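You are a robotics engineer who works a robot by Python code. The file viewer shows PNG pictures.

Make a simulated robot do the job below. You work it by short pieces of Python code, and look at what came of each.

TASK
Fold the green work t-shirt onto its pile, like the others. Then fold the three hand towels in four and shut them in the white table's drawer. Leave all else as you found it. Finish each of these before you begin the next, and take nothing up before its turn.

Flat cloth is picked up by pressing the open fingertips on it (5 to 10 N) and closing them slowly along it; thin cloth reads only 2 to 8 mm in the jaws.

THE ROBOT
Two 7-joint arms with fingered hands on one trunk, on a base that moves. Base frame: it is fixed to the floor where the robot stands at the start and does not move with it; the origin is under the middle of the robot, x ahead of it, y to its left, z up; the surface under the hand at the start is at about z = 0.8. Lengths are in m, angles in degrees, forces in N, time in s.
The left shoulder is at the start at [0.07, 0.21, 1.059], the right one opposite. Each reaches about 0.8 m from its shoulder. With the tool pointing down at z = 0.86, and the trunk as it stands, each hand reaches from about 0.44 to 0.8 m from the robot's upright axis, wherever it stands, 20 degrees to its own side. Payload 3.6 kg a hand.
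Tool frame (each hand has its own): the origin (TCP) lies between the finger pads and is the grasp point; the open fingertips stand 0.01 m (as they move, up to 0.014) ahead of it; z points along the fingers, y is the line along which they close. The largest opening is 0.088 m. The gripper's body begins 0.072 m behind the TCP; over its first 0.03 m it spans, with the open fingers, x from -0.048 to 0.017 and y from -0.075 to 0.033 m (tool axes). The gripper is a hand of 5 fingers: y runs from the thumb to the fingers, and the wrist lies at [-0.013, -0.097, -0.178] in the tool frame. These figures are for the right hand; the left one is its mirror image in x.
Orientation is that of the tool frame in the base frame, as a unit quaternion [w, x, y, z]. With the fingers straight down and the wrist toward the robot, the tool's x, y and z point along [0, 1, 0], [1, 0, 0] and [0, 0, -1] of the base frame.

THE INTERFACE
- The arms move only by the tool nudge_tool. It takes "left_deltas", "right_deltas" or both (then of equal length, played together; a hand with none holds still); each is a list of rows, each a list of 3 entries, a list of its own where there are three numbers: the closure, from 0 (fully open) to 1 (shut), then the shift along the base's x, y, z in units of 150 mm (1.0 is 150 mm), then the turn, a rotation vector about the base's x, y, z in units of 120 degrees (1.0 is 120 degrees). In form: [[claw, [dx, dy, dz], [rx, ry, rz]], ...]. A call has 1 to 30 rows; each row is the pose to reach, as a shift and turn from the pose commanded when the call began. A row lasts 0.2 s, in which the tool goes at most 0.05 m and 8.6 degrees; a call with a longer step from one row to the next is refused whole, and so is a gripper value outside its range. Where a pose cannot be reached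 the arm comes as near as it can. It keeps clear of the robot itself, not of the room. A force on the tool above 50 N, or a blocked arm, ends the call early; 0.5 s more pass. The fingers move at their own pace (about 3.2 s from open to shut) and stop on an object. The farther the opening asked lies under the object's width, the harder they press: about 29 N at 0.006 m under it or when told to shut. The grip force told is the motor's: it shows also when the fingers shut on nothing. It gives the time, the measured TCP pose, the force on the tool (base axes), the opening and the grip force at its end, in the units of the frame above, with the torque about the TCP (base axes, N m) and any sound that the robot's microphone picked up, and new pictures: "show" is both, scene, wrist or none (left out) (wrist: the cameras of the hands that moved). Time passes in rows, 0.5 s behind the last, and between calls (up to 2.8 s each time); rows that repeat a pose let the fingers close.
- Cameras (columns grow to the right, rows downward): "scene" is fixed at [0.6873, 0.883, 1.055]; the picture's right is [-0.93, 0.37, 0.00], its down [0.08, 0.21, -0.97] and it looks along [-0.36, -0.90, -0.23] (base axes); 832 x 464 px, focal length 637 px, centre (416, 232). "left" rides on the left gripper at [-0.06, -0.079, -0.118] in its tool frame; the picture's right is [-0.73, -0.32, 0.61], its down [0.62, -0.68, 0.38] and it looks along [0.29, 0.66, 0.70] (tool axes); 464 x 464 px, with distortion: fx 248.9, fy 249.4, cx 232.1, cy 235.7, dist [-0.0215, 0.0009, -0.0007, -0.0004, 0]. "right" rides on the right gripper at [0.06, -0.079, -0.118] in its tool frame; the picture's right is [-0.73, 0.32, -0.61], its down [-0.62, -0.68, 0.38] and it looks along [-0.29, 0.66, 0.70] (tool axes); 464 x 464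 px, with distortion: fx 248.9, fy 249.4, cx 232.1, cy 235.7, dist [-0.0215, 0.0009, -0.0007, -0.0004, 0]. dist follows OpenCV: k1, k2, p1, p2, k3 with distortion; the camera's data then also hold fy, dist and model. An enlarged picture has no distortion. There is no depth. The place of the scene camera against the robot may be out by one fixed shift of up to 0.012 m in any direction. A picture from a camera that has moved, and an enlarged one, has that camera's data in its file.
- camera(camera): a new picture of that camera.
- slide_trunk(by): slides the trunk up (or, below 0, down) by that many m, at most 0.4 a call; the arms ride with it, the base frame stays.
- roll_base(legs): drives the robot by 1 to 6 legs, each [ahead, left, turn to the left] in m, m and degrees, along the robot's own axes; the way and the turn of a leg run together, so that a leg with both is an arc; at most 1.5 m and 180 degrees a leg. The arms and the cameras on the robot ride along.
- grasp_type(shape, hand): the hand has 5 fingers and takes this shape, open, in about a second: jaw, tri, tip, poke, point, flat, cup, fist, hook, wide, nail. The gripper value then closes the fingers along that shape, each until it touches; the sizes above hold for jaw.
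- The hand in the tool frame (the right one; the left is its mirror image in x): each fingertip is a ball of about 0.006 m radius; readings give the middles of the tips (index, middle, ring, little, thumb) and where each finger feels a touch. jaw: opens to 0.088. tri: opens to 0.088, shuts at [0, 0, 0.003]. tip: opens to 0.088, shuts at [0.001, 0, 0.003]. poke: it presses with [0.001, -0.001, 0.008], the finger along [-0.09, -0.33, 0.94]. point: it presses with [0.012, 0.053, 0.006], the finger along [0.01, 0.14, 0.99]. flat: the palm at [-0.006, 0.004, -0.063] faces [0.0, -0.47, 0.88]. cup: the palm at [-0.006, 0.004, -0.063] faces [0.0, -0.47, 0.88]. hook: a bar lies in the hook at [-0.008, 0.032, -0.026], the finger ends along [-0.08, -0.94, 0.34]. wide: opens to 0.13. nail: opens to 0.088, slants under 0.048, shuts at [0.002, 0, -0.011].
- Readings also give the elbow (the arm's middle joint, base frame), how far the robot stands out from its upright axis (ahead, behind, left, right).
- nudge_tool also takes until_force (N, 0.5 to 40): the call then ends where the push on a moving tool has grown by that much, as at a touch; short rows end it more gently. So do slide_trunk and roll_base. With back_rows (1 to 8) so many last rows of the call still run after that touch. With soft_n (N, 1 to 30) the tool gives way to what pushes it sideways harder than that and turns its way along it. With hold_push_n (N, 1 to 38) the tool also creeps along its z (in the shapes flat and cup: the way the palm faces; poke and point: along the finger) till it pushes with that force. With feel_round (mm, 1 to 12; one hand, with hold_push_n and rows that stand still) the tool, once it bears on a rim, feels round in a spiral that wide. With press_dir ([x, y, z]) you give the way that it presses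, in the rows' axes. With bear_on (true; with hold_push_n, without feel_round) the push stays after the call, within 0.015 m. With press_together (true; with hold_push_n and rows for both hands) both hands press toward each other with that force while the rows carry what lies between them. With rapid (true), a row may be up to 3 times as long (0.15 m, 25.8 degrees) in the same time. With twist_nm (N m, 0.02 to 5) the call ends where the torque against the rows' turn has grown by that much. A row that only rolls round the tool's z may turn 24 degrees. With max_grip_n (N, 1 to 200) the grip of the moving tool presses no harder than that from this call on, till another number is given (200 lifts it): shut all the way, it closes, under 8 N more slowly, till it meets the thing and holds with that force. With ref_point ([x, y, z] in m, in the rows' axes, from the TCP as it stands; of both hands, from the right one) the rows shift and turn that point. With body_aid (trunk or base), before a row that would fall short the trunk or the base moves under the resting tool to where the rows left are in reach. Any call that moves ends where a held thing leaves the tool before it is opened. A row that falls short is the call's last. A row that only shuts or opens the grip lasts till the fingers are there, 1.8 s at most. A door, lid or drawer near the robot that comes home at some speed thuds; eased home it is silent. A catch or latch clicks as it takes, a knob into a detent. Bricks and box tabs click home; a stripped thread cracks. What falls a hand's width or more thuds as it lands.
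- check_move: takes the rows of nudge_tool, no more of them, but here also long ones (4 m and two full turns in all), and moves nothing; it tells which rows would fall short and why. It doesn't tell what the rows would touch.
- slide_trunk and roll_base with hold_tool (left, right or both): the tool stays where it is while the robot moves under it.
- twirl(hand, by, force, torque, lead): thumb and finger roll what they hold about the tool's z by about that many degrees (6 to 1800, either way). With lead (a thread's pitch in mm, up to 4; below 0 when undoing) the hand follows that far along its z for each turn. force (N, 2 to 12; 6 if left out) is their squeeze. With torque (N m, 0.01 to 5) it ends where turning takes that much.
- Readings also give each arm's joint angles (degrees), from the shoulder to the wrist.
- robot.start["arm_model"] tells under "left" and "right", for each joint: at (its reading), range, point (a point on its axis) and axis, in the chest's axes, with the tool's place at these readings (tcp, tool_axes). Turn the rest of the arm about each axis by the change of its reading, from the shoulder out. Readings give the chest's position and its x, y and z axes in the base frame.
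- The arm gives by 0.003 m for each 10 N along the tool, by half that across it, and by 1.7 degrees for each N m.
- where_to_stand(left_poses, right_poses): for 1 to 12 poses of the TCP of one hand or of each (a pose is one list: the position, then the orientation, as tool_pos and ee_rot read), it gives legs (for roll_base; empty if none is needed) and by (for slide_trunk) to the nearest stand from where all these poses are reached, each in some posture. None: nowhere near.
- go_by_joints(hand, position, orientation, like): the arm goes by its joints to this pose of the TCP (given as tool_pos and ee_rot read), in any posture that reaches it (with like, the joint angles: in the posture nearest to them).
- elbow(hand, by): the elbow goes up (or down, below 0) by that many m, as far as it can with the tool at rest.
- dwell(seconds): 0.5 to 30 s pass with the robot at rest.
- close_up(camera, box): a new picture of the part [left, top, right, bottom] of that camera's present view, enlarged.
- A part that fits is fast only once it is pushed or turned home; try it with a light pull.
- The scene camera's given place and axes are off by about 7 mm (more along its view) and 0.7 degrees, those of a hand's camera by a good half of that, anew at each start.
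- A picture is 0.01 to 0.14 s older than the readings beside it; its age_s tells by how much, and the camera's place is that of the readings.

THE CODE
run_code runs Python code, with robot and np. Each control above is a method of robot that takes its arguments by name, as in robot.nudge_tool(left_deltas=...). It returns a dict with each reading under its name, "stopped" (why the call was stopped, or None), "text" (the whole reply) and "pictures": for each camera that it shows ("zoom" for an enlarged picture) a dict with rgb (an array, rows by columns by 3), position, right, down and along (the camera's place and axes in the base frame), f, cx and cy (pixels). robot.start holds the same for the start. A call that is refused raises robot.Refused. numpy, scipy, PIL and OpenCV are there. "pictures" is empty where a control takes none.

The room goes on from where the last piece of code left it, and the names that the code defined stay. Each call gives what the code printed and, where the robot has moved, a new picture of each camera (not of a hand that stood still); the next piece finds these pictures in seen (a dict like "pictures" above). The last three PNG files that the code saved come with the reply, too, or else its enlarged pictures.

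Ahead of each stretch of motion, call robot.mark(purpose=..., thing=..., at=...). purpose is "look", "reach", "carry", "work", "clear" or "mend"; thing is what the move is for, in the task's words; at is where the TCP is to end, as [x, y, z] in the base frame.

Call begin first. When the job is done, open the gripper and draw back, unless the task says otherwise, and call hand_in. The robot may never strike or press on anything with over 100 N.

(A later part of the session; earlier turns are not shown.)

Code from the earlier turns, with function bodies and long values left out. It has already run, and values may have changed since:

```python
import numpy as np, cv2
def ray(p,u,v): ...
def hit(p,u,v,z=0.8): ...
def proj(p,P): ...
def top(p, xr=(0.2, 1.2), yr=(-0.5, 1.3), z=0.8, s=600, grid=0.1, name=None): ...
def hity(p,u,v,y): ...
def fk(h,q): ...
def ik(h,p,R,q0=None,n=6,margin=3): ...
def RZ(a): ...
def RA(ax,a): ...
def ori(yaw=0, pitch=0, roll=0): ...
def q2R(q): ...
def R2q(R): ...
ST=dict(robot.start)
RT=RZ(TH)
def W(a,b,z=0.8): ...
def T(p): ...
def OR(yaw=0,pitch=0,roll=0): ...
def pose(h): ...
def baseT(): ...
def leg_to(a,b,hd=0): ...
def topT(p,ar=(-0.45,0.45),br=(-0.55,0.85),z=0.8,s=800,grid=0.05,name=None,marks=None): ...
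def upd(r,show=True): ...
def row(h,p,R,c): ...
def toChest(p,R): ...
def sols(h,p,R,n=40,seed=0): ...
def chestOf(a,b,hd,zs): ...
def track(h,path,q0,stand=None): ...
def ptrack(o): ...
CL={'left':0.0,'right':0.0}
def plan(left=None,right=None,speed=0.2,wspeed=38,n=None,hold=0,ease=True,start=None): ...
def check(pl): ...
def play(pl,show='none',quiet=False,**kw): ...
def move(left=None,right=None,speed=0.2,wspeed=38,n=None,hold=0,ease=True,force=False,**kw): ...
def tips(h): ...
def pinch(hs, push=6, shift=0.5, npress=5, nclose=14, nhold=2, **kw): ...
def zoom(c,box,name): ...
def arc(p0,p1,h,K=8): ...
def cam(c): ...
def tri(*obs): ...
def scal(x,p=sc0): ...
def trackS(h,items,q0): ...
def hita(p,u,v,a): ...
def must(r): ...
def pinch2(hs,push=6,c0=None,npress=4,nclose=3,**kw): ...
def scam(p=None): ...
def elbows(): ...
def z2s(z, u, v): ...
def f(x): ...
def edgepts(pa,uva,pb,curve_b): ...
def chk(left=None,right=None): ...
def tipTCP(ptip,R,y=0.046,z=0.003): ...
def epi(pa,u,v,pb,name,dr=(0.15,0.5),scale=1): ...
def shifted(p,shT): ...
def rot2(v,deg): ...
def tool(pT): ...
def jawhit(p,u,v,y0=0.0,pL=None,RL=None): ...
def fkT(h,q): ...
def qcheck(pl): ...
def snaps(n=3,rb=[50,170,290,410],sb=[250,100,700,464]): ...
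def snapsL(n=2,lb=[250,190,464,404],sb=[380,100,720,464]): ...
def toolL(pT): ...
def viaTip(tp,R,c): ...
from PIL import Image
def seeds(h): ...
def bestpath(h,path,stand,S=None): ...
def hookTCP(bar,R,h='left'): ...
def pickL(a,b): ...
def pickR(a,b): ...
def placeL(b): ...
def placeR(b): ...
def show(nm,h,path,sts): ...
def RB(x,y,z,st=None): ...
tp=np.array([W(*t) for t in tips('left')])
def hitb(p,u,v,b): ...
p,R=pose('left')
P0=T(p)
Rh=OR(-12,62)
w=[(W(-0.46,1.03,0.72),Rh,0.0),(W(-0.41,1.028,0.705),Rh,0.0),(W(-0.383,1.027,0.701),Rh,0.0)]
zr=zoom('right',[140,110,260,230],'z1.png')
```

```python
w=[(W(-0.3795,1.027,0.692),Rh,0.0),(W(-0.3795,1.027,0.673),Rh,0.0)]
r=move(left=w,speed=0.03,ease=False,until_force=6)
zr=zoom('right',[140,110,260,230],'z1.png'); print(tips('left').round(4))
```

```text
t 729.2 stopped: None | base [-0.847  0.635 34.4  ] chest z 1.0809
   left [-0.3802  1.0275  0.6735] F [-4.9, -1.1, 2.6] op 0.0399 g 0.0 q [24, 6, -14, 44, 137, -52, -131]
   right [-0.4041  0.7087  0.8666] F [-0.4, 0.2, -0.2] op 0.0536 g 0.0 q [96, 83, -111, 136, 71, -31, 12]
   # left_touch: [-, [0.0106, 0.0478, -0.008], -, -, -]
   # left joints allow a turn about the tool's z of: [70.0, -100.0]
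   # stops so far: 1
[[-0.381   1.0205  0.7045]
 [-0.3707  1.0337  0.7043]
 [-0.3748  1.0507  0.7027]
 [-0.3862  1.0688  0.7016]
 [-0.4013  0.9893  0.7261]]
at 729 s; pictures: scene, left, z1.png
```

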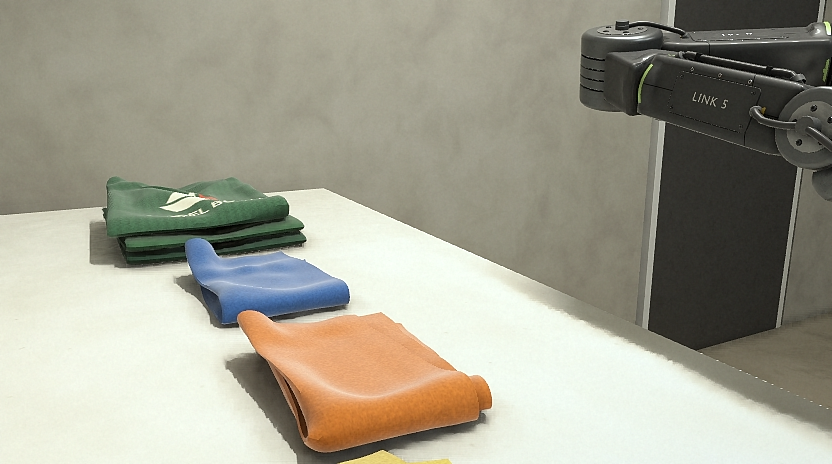

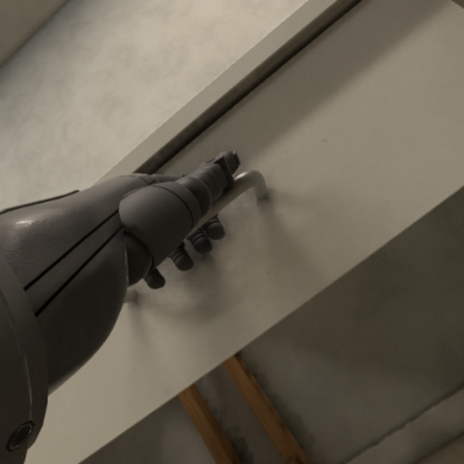

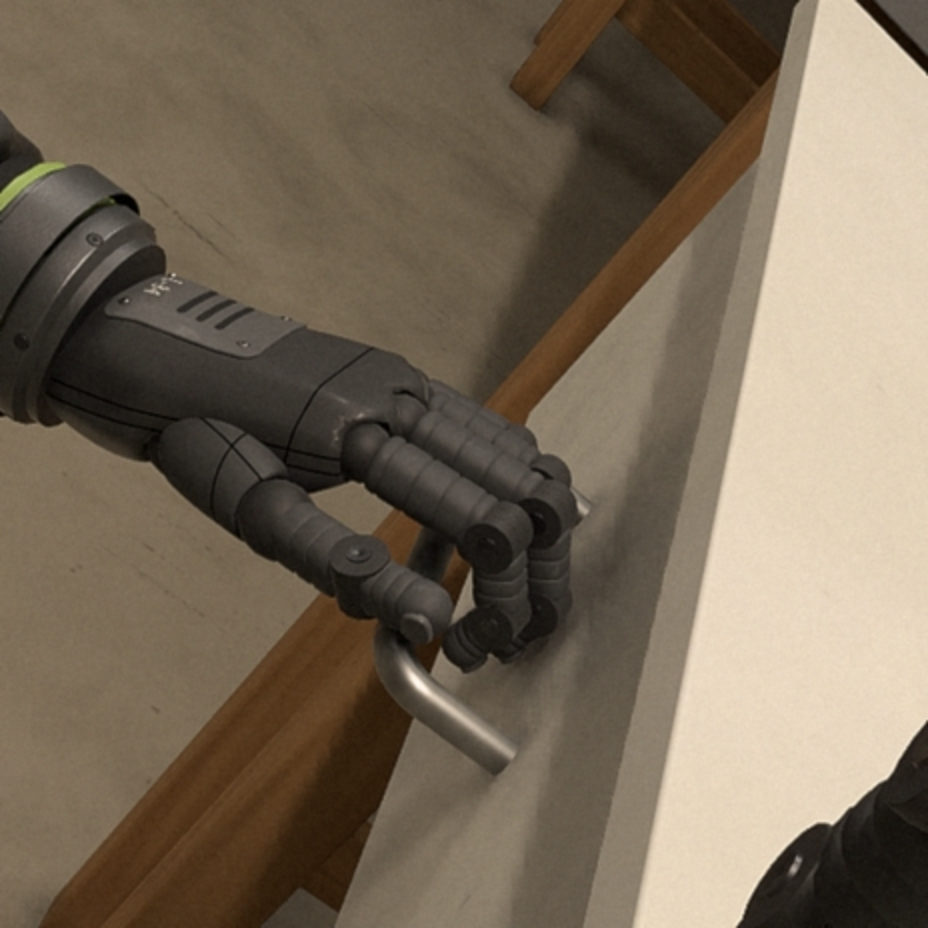

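```python
Rh=OR(-3,62)
w=[(W(-0.395,1.027,0.673),OR(-8,62),0.0),(W(-0.43,1.027,0.673),Rh,0.1),(W(-0.565,1.027,0.673),Rh,0.1)]
robot.mark(purpose='work',thing="the white table's drawer, pull it open",at=[float(x) for x in W(-0.70,1.027,0.673)])
r=move(left=w,speed=0.075)
print(tips('left').round(4))
```

```text
t 732.7 stopped: None | base [-0.847  0.635 34.4  ] chest z 1.0801
   left [-0.5607  1.027   0.6723] F [8.4, 3.3, 3.4] op 0.0325 g 0.7 q [-12, 17, -3, 86, 138, -44, -125]
   right [-0.4032  0.7083  0.8658] F [-0.1, -0.3, -0.6] op 0.0536 g 0.1 q [96, 84, -111, 136, 71, -31, 11]
   # left_touch: [-, -, -, [0.0416, 0.0282, -0.0351], [-0.0364, 0.0288, -0.0357]]
   # left joints allow a turn about the tool's z of: [280.0, -120.0]
   # stops so far: 1
[[-0.5696  1.0207  0.6978]
 [-0.562   1.0367  0.697 ]
 [-0.5677  1.0498  0.6961]
 [-0.5736  1.0674  0.6998]
 [-0.5746  0.9889  0.7261]]
at 733 s; pictures: scene, left
```

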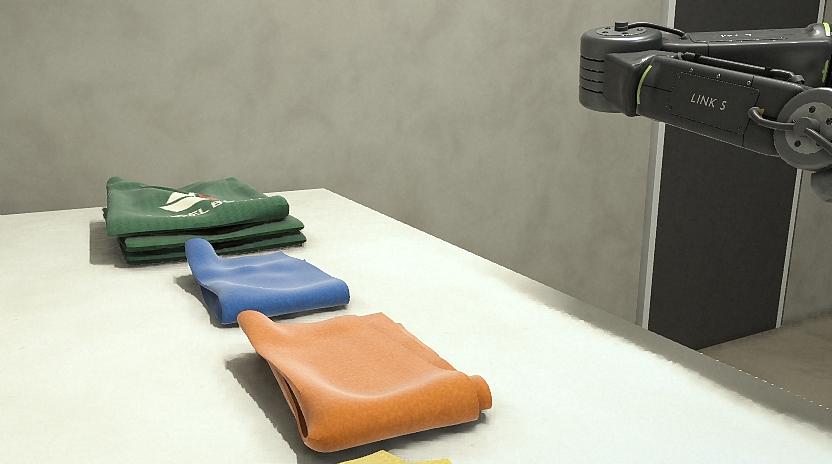

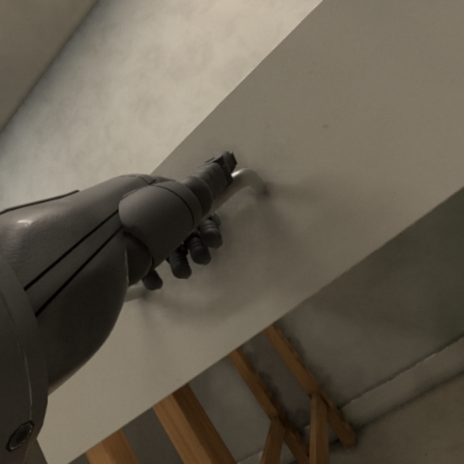

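```python
pR=cam('right'); Image.fromarray(pR['rgb']).resize((928,928)).save('r.png')
```

```text
at 733 s; pictures: r.png
```

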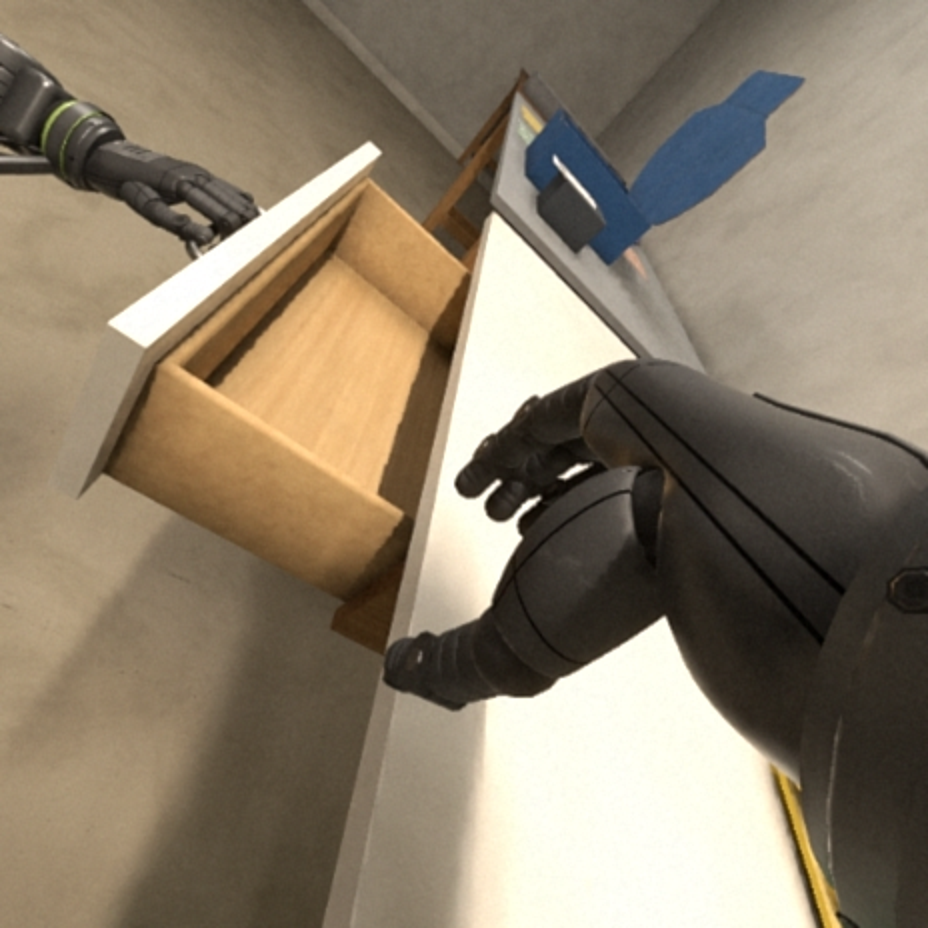

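```python
w=[(W(-0.75,1.027,0.673),OR(-3,60),0.1)]
pl=plan(left=w,speed=0.04,ease=False); print(len(pl['left']),qcheck(pl))
if qcheck(pl)[0]:
    r=play(pl,until_force=9)
    pR=cam('right'); Image.fromarray(pR['rgb']).resize((928,928)).save('r.png')
    print(tips('left').round(4))
```

```text
24 (True, '')
t 740.9 stopped: stopped in row 24 (left hand): the force on the tool changed by as much as was asked; the commanded pose now lies on the row's line, as far along as the tool got | base [-0.847  0.635 34.5  ] chest z 1.0801
   left [-0.7401  1.0267  0.6727] F [4.6, 3.6, 1.9] op 0.0321 g 0.6 q [-37, 19, 16, 94, 143, -62, -125]
   right [-0.4037  0.7091  0.866 ] F [0.5, -0.3, -0.2] op 0.0536 g 0.1 q [96, 83, -111, 136, 71, -31, 11]
   # left_touch: [-, -, -, [0.0415, 0.0225, -0.0323], [-0.0363, 0.0266, -0.0367]]
   # left joints allow a turn about the tool's z of: [100.0, -120.0]
   # stops so far: 1
   # stopped in row 24 (left hand): the force on the tool changed by as much as was asked; the commanded pose now lies on the row's line, as far along as the tool got
[[-0.7486  1.0203  0.6983]
 [-0.7411  1.0364  0.6974]
 [-0.7468  1.0495  0.6966]
 [-0.7535  1.068   0.7002]
 [-0.7525  0.9869  0.7256]]
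at 741 s; pictures: scene, left, r.png
```

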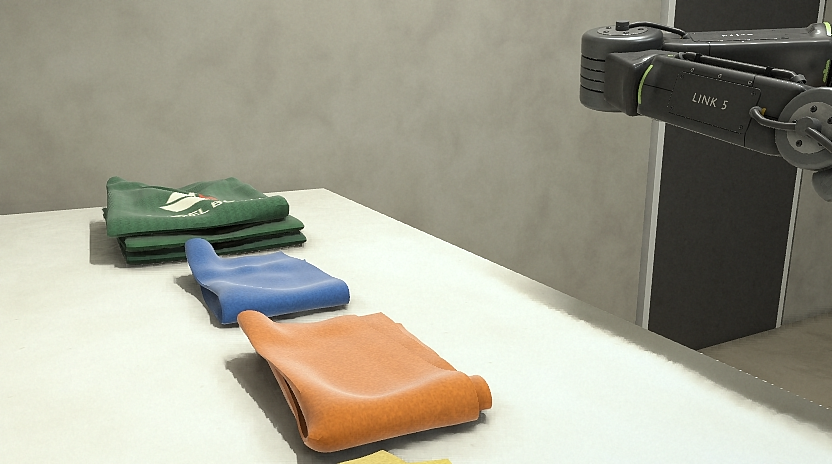

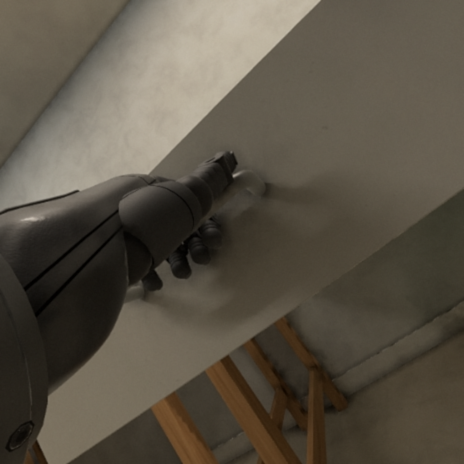

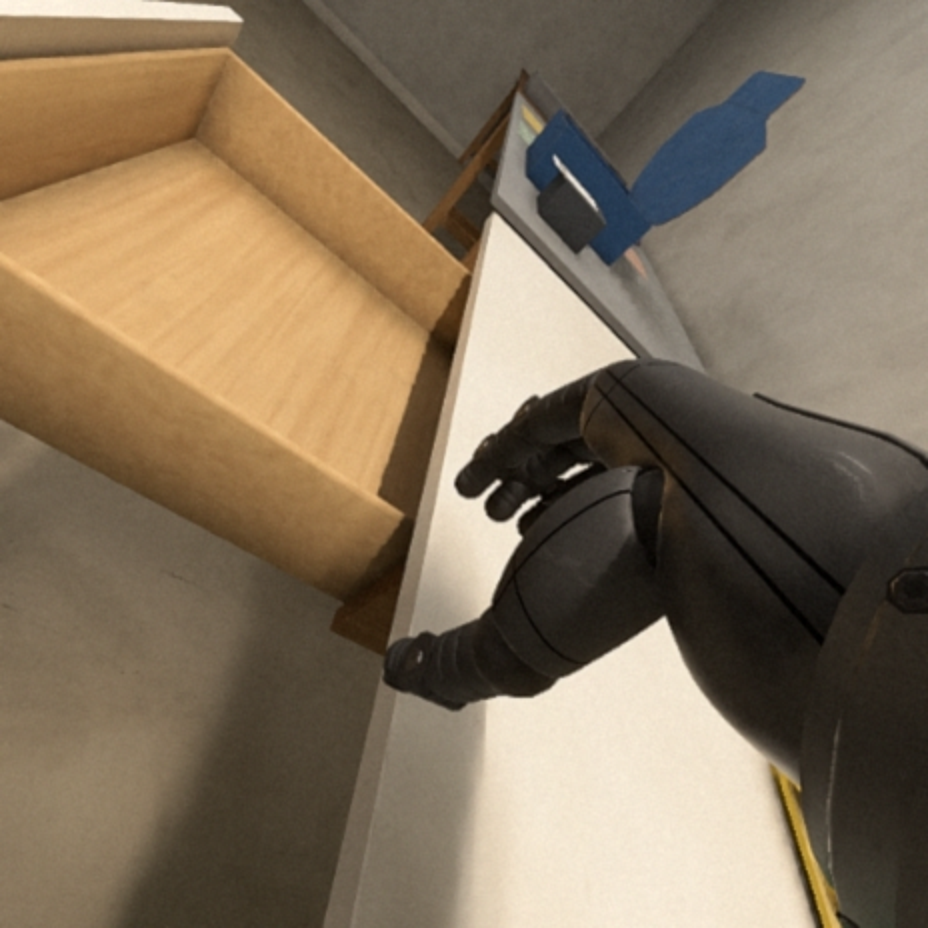

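```python
C=T(np.array(pR['position']))
def rayT(p,u,v):
    A=T(np.array(p['position'])); 
    for z in (0.0,3.0):
        B=T(hit(p,u,v,z)); d=B-A; d/=np.linalg.norm(d)
        al=T(np.array(p['position'])+np.array(p['along']))-A
        return d if d@al>0 else -d
def mot(u1,v1,u2,v2,da=-0.1794):
    d1=rayT(pR,u1/2,v1/2); d2=rayT(pR,u2/2,v2/2)
    x,res,_,_=np.linalg.lstsq(np.c_[-d1,d2],np.array([da,0,0]),rcond=None)
    return (C+x[1]*d2).round(4),np.sqrt(res).round(4)
print('inner left-front-bottom',mot(333,253,195,137))
print('inner left-front-top',mot(367,182,227,52))
print('front panel top left inner',mot(381,152,243,20))
print('right wall top',[T(hit(pR,u/2,v/2,z)).round(3).tolist() for z in (0.755,0.76) for u,v in ((0,252),(400,510))])
print('left wall floor line',[T(hit(pR,u/2,v/2,z)).round(3).tolist() for z in (0.66,) for u,v in ((195,137),(430,333),(0,200))])
zoom('right',[150,110,250,210],'z1.png')
```

```text
inner left-front-bottom (array([-0.6817,  1.2267,  0.6668]), array([0.0005]))
inner left-front-top (array([-0.6964,  1.2602,  0.7487]), array([0.0004]))
front panel top left inner (array([-0.7037,  1.2872,  0.7762]), array([0.0006]))
right wall top [[-0.601, 0.827, 0.755], [-0.371, 0.828, 0.755], [-0.598, 0.822, 0.76], [-0.373, 0.823, 0.76]]
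left wall floor line [[-0.686, 1.241, 0.66], [-0.346, 1.243, 0.66], [-0.688, 0.966, 0.66]]
at 741 s; pictures: z1.png
```

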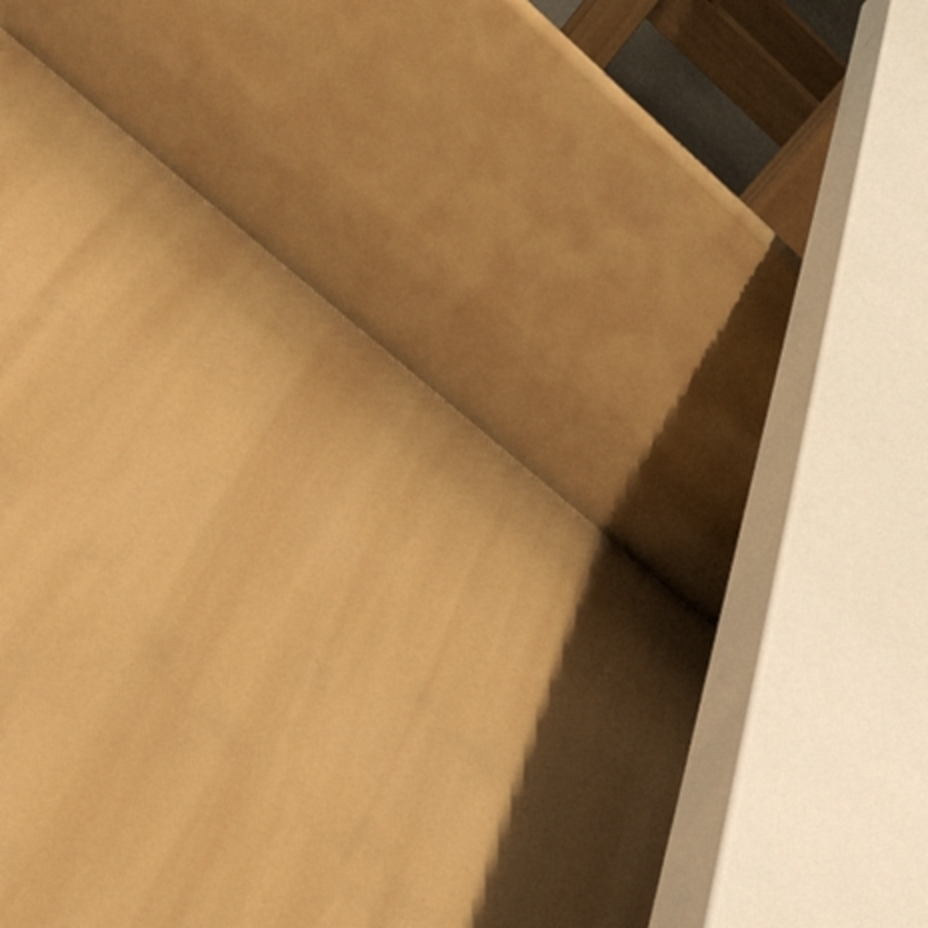

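```python
def placeB(a,roll=0,yaw=-90): return [(W(a-0.03,0.85,1.03),OR(yaw,12,roll)),(W(a-0.015,0.88,0.86),OR(yaw,0,roll)),(W(a,0.95,0.76),OR(yaw,0,roll)),(W(a,1.025,0.68),OR(yaw,0,roll))]
print(OR(-90,0,10)@np.array([0,0,-1]), RT@np.array([1,0,0]))
SL=[[78,76,-98,123,90,-56,-36],[16,48,-34,78,90,-69,-90],[-30,40,0,100,90,0,-40]]
for a in (-0.447,-0.59):
    show('L placeB %.2f'%a,'left',placeB(a),[(-0.82,0.72,0,1.2),(-0.82,0.72,-20,1.2),(-0.9,0.8,0,1.2),(-0.9,0.8,-15,1.2),(-0.82,0.72,0,1.12),(-0.95,0.9,-10,1.15)])
```

```text
[-0.17269691 -0.01815118  0.98480775] [0.9945219  0.10452846 0.        ]
L placeB -0.45 (-0.82, 0.72, 0, 1.2) 11.2 [ 53  71 -53 133 111 -58 -38] [  25   57  -62   76  110  -51 -100]
L placeB -0.45 (-0.82, 0.72, -20, 1.2) 0.5 [-45  62  51 143 112 -69 -40] [ -32   56   -1   84  106  -53 -104]
L placeB -0.45 (-0.9, 0.8, 0, 1.2) 28.6 [ 80  51 -81 115 110 -51 -35] [ 40  42 -72  64 108 -52 -93]
L placeB -0.45 (-0.9, 0.8, -15, 1.2) 16.4 [ 47  71 -46 128 104 -56 -29] [ 14  58 -48  76 108 -48 -92]
L placeB -0.45 (-0.82, 0.72, 0, 1.12) 12.6 [ 75  71 -60 131 122 -63 -33] [ 36  69 -72  93 114 -50 -91]
L placeB -0.45 (-0.95, 0.9, -10, 1.15) 30.1 [ 88  45 -81 108 108 -51 -23] [ 44  47 -73  76 103 -47 -73]
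L placeB -0.59 (-0.82, 0.72, 0, 1.2) -17.8 [ 15  76 -22 143 126 -65 -47] [-15  68 -36 100 102 -40 -99]
L placeB -0.59 (-0.82, 0.72, -20, 1.2) -23.3 [-64  42  52 143 135 -80 -68] [ -55   29   24  101   86  -64 -109]
L placeB -0.59 (-0.9, 0.8, 0, 1.2) -2.4 [ 55  57 -57 143  94 -59 -13] [ 22  60 -71  96  97 -37 -80]
L placeB -0.59 (-0.9, 0.8, -15, 1.2) -13.6 [ 24  72 -27 143 111 -60 -25] [-16  69 -39 102 103 -28 -87]
L placeB -0.59 (-0.82, 0.72, 0, 1.12) -12.8 [ 55  73 -37 143 137 -72 -29] [ -5  86 -50 115 113 -32 -96]
L placeB -0.59 (-0.95, 0.9, -10, 1.15) 5.5 [ 76  48 -67 139  85 -57  10] [ 35  63 -82 108  82 -30 -49]
at 741 s; pictures: none, as the robot has not moved
```

```python
w=[(W(-0.738,1.027,0.685),OR(-6,60),0.0),(W(-0.741,1.027,0.712),OR(-8,60),0.0),(W(-0.755,1.03,0.76),OR(-12,52),0.0),(W(-0.73,1.04,0.83),OR(-25,30),0.0)]
robot.mark(purpose='clear',thing="the white table's drawer handle",at=[float(x) for x in w[-1][0]])
pl=plan(left=w,speed=0.12,wspeed=34); ok,t=qcheck(pl); print(len(pl['left']),ok,t); assert ok
r=play(pl); assert not r['stopped']
robot.mark(purpose='reach',thing='folded yellow hand towel',at=[float(x) for x in W(0.025,0.75,0.82)])
r=upd(robot.slide_trunk(by=0.14)); assert not r['stopped']
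r=upd(robot.grasp_type(shape='jaw',hand='left'),show=False); CL['left']=0.0
print(elbows(),ST['left_opening'])
```

```text
10 True 
t 743.5 stopped: None | base [-0.847  0.635 34.4  ] chest z 1.0801
   left [-0.7318  1.0401  0.8303] F [-0.6, -0.2, 0.5] op 0.0399 g 0.1 q [-50, 52, 35, 130, 119, -48, -70]
   right [-0.4042  0.709   0.8663] F [-0.3, -0.2, -0.6] op 0.0536 g 0.1 q [96, 83, -111, 136, 71, -31, 11]
   # left joints allow a turn about the tool's z of: [90.0, -30.0]
   # stops so far: 1
t 745.8 stopped: None | base [-0.847  0.635 34.4  ] chest z 1.22
   left [-0.7317  1.0401  0.9695] F [-1.1, -0.7, 0.1] op 0.0399 g 0.1 q [-50, 52, 35, 130, 119, -48, -71]
   right [-0.4042  0.7089  1.0054] F [-0.1, 0.0, -1.1] op 0.0536 g 0.0 q [97, 83, -112, 136, 71, -31, 12]
   # stops so far: 1
{'left': [-1.15, 0.99, 1.09], 'right': [-0.45, 0.29, 1.22]} 0.0808
at 747 s; pictures: scene, right, left
```

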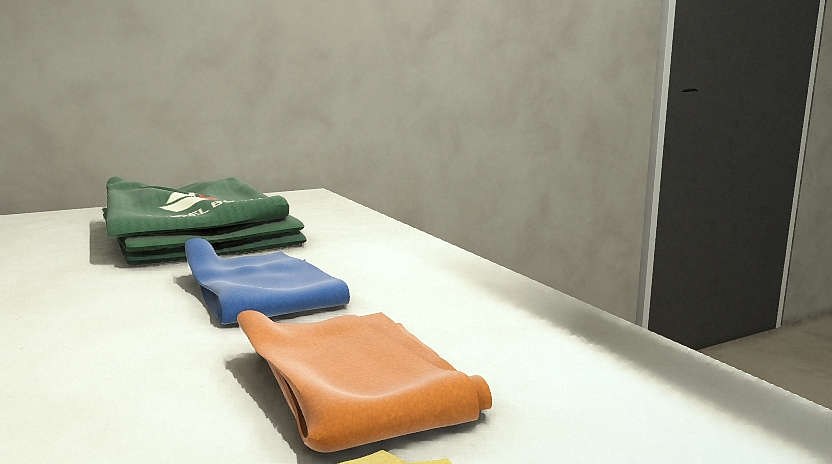

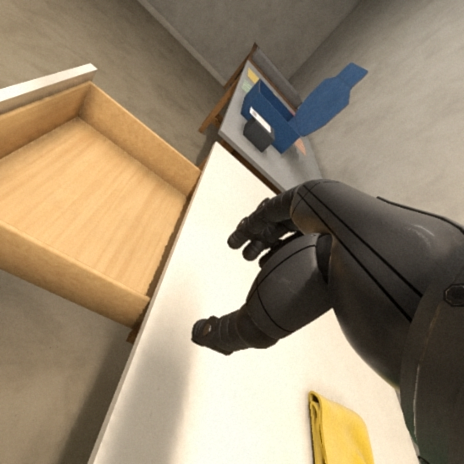

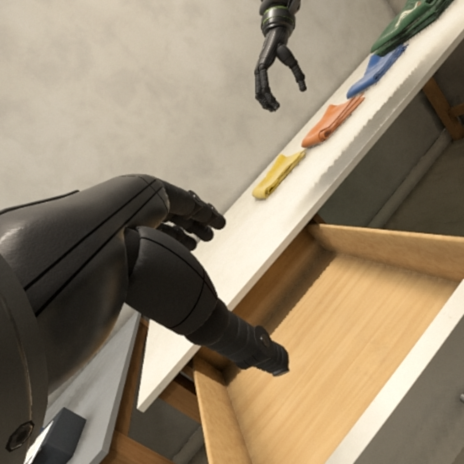

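```python
pL=cam('left'); pR=cam('right')
zl=zoom('left',[170,190,464,464],'z2.png'); zr=zoom('right',[0,50,280,330],'z1.png')
topT(pL,ar=(-0.8,-0.2),br=(0.7,1.4),z=0.658,s=1200,name='t1.png')
```

```text
at 751 s; pictures: z2.png, z1.png, t1.png
```

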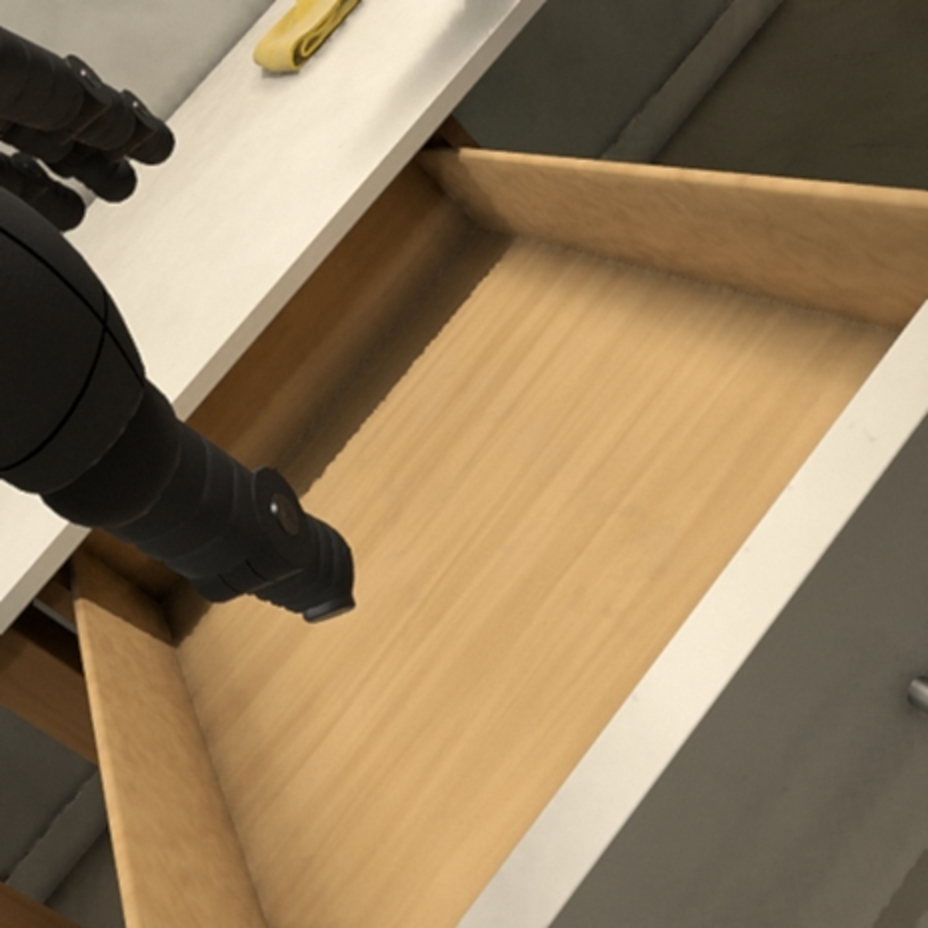

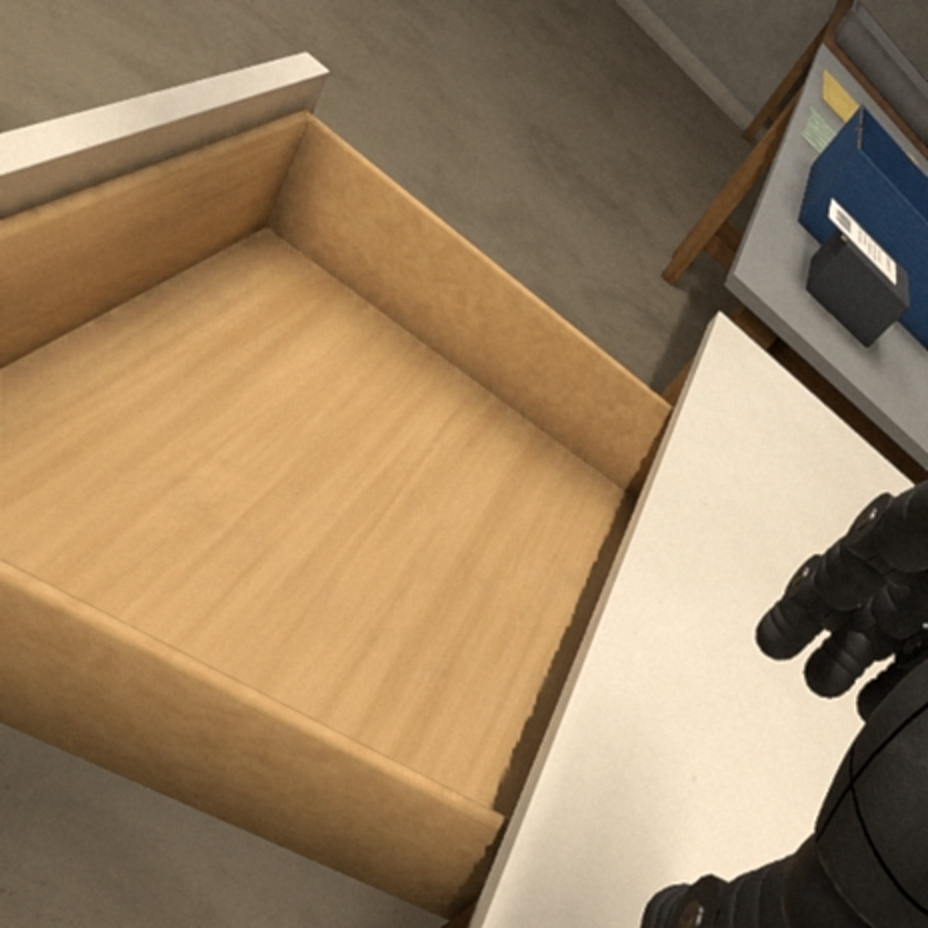

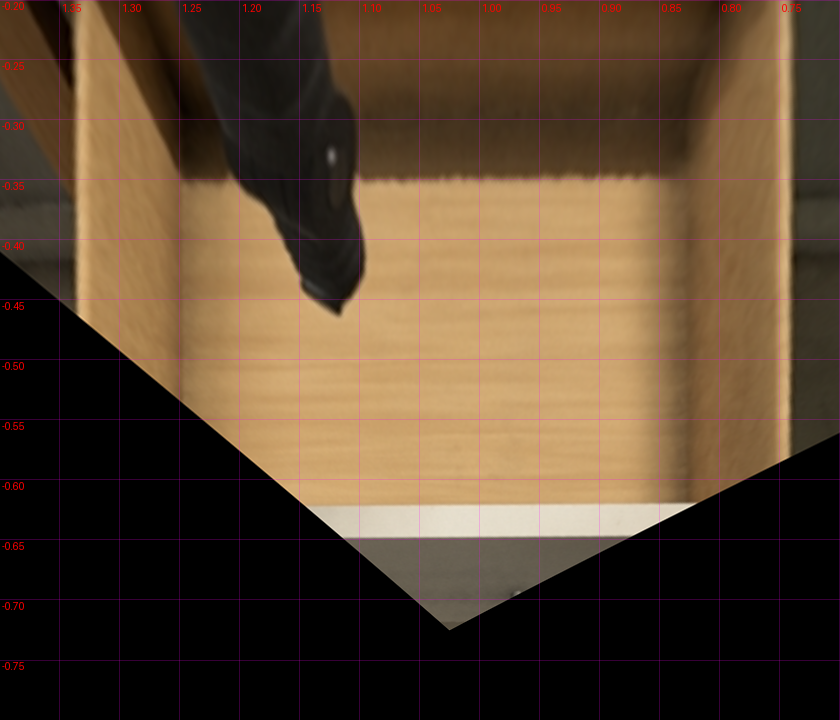

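```python
print(leg_to(-0.50,0.60,0))
r=upd(robot.roll_base(legs=[leg_to(-0.50,0.60,0)]))
print(elbows())
pL=cam('left'); pR=cam('right')
topT(pL,ar=(-0.15,0.2),br=(0.45,0.9),z=0.818,s=2000,name='t1.png'); topT(pR,ar=(-0.15,0.2),br=(0.45,0.9),z=0.818,s=2000,name='t2.png')
```

```text
[0.32619399352958284, -0.13809616789955614, -34.4]
t 755.4 stopped: None | base [-0.511  0.599  0.4  ] chest z 1.2199
   left [-0.1834  0.868   0.97  ] F [-0.6, 0.6, 0.4] op 0.0802 g 0.1 q [-50, 52, 35, 130, 119, -48, -71]
   right [-0.0994  0.4101  1.0055] F [-0.2, 0.4, -0.3] op 0.0536 g 0.0 q [98, 83, -112, 136, 71, -31, 12]
   # stops so far: 1
{'left': [-0.56, 1.06, 1.09], 'right': [-0.37, 0.09, 1.22]}
at 757 s; pictures: scene, right, left, t1.png, t2.png
```

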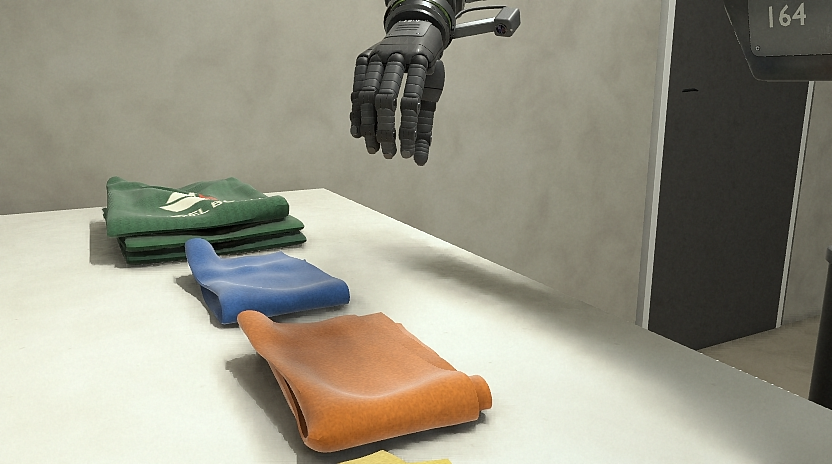

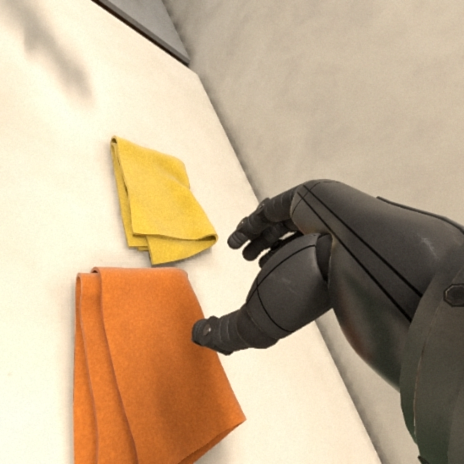

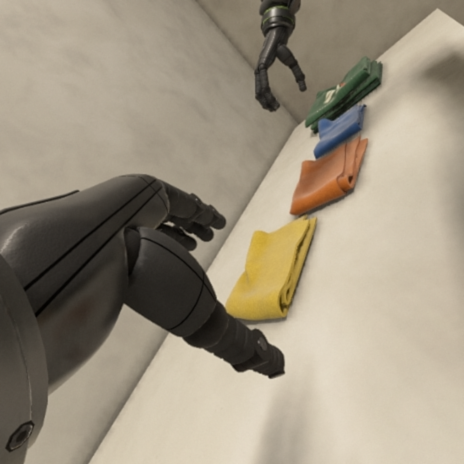

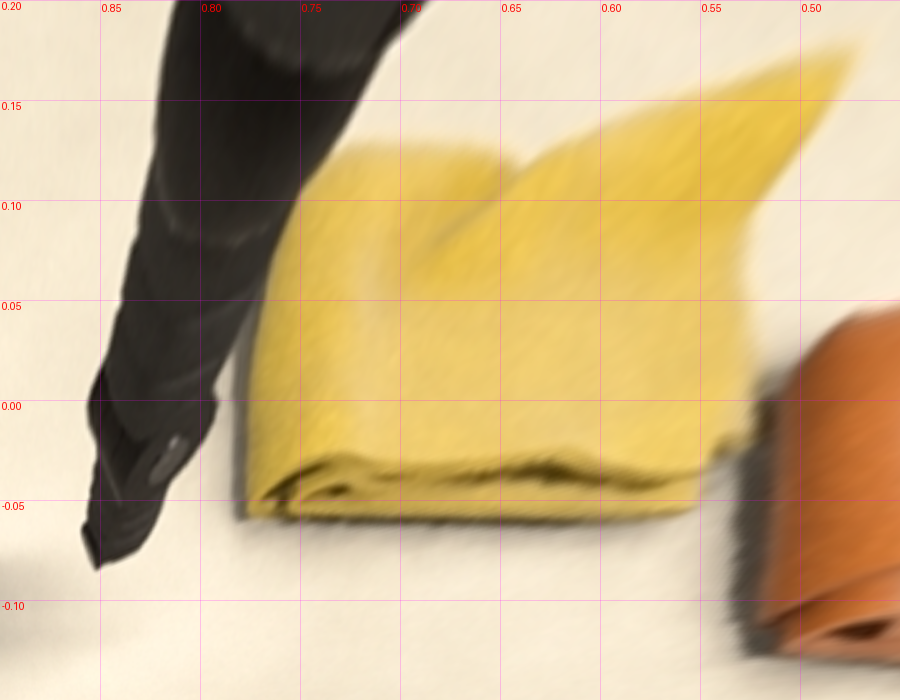

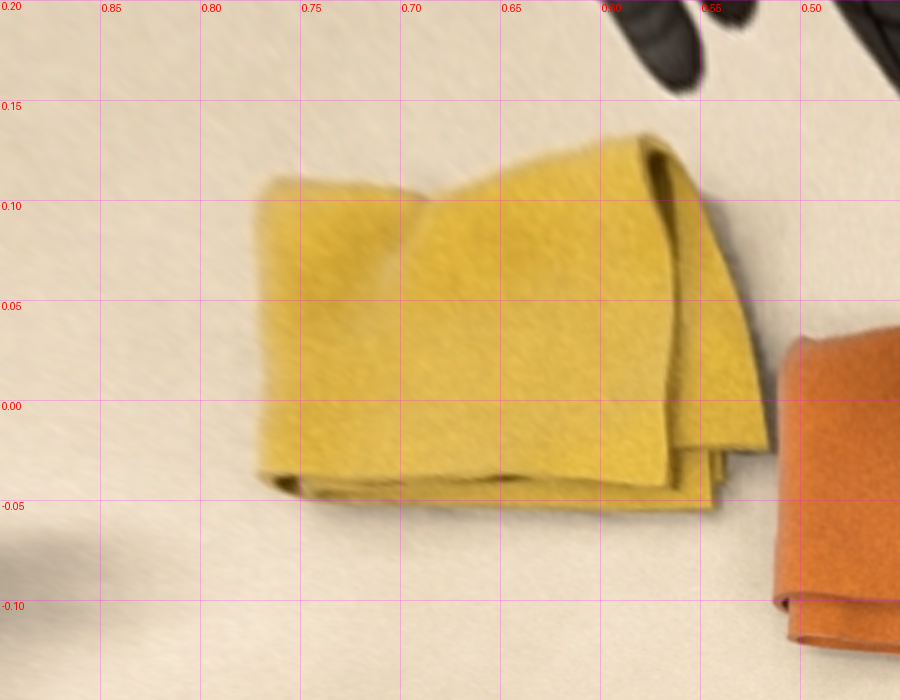

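```python
zl=zoom('left',[215,205,335,325],'z2.png'); zr=zoom('right',[95,125,235,265],'z1.png')
```

```text
at 760 s; pictures: z2.png, z1.png
```

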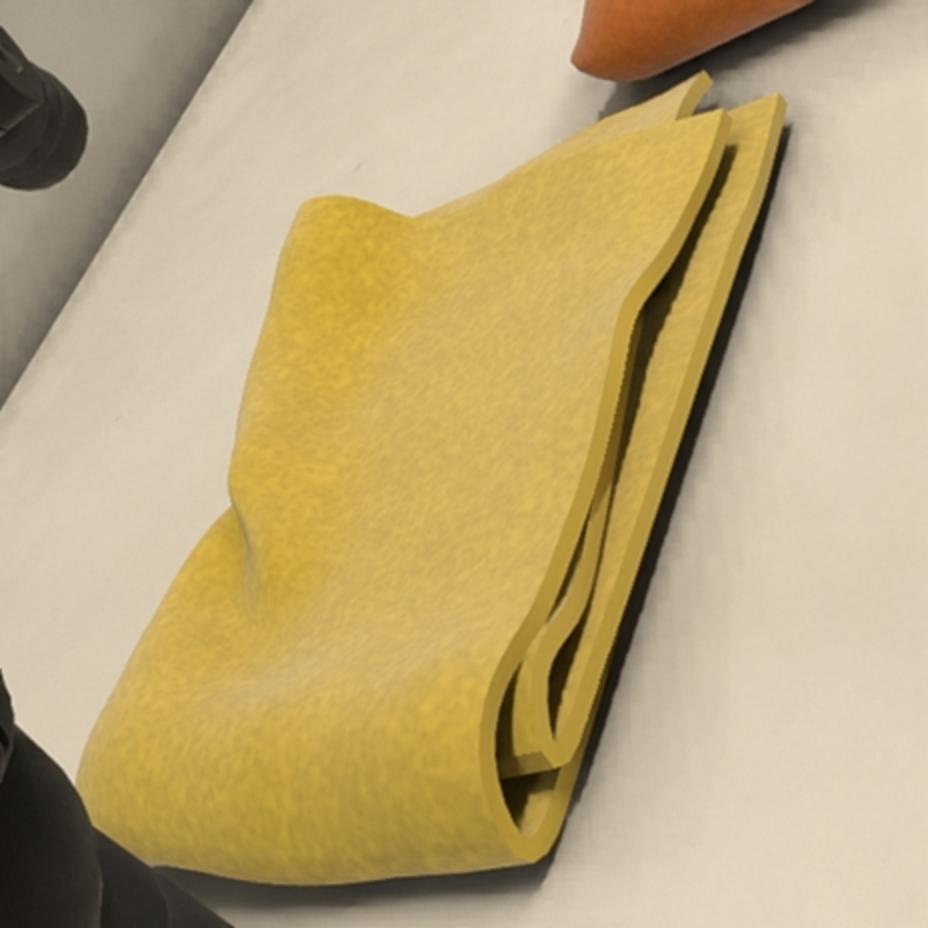

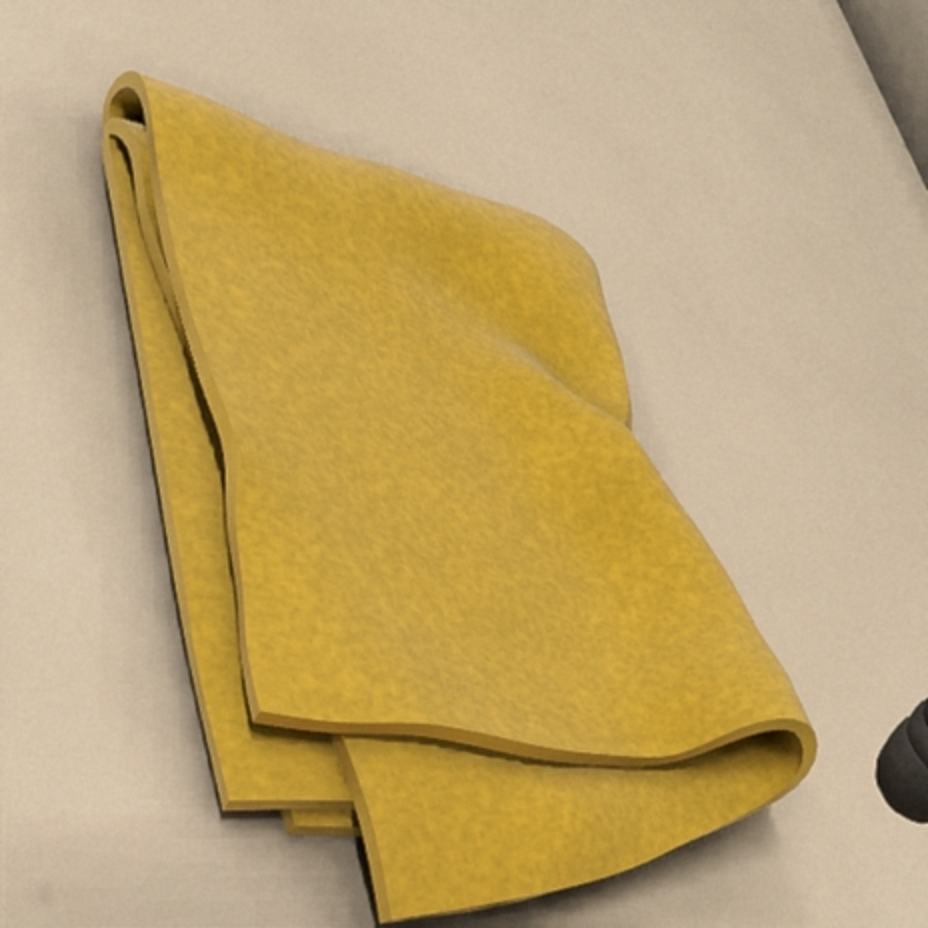

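```python
Rp=OR(-90,9); ap,bs=0.019,0.772
bp=bs+0.013-0.039
w=[(W(-0.10,0.83,0.955),OR(-75,20),0.15),(W(-0.01,bp+0.025,0.90),OR(-87,11),0.2),(W(ap,bp+0.006,0.85),Rp,0.2),(W(ap,bp+0.001,0.819),Rp,0.2)]
lift=[(W(ap,0.70,0.86),OR(-90,5)),(W(ap,0.66,0.93),OR(-90,3)),(W(0.0,0.66,1.0),OR(-90,5)),(W(-0.03,0.72,1.04),OR(-90,10))]
print(chk(left=[(p,R) for p,R,c in w]+lift))
for sp,ws in ((0.16,32),(0.12,25),(0.1,21)):
    pl=plan(left=w,speed=sp,wspeed=ws); ok,t=qcheck(pl); print(sp,len(pl['left']),ok,t)
    if ok: break
assert ok
r=play(pl)
print(tips('left').round(4))
zl=zoom('left',[150,160,400,410],'z2.png'); zr=zoom('right',[85,85,225,225],'z1.png')
```

```text
['every row is in reach']
0.16 12 True 
t 765.0 stopped: None | base [-0.511  0.599  0.4  ] chest z 1.219
   left [0.018  0.7463 0.8195] F [-0.4, 1.0, 1.5] op 0.07 g 0.0 q [42, 33, -50, 68, 97, -69, -79]
   right [-0.1003  0.4098  1.006 ] F [-0.6, -0.3, -0.3] op 0.0536 g 0.0 q [98, 84, -112, 137, 71, -31, 12]
   # left joints allow a turn about the tool's z of: [40.0, -110.0]
   # stops so far: 1
[[0.013  0.7065 0.8225]
 [0.0268 0.7055 0.8226]
 [0.0414 0.7048 0.8261]
 [0.0542 0.709  0.838 ]
 [0.0181 0.788  0.8098]]
at 765 s; pictures: scene, left, z2.png, z1.png
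```

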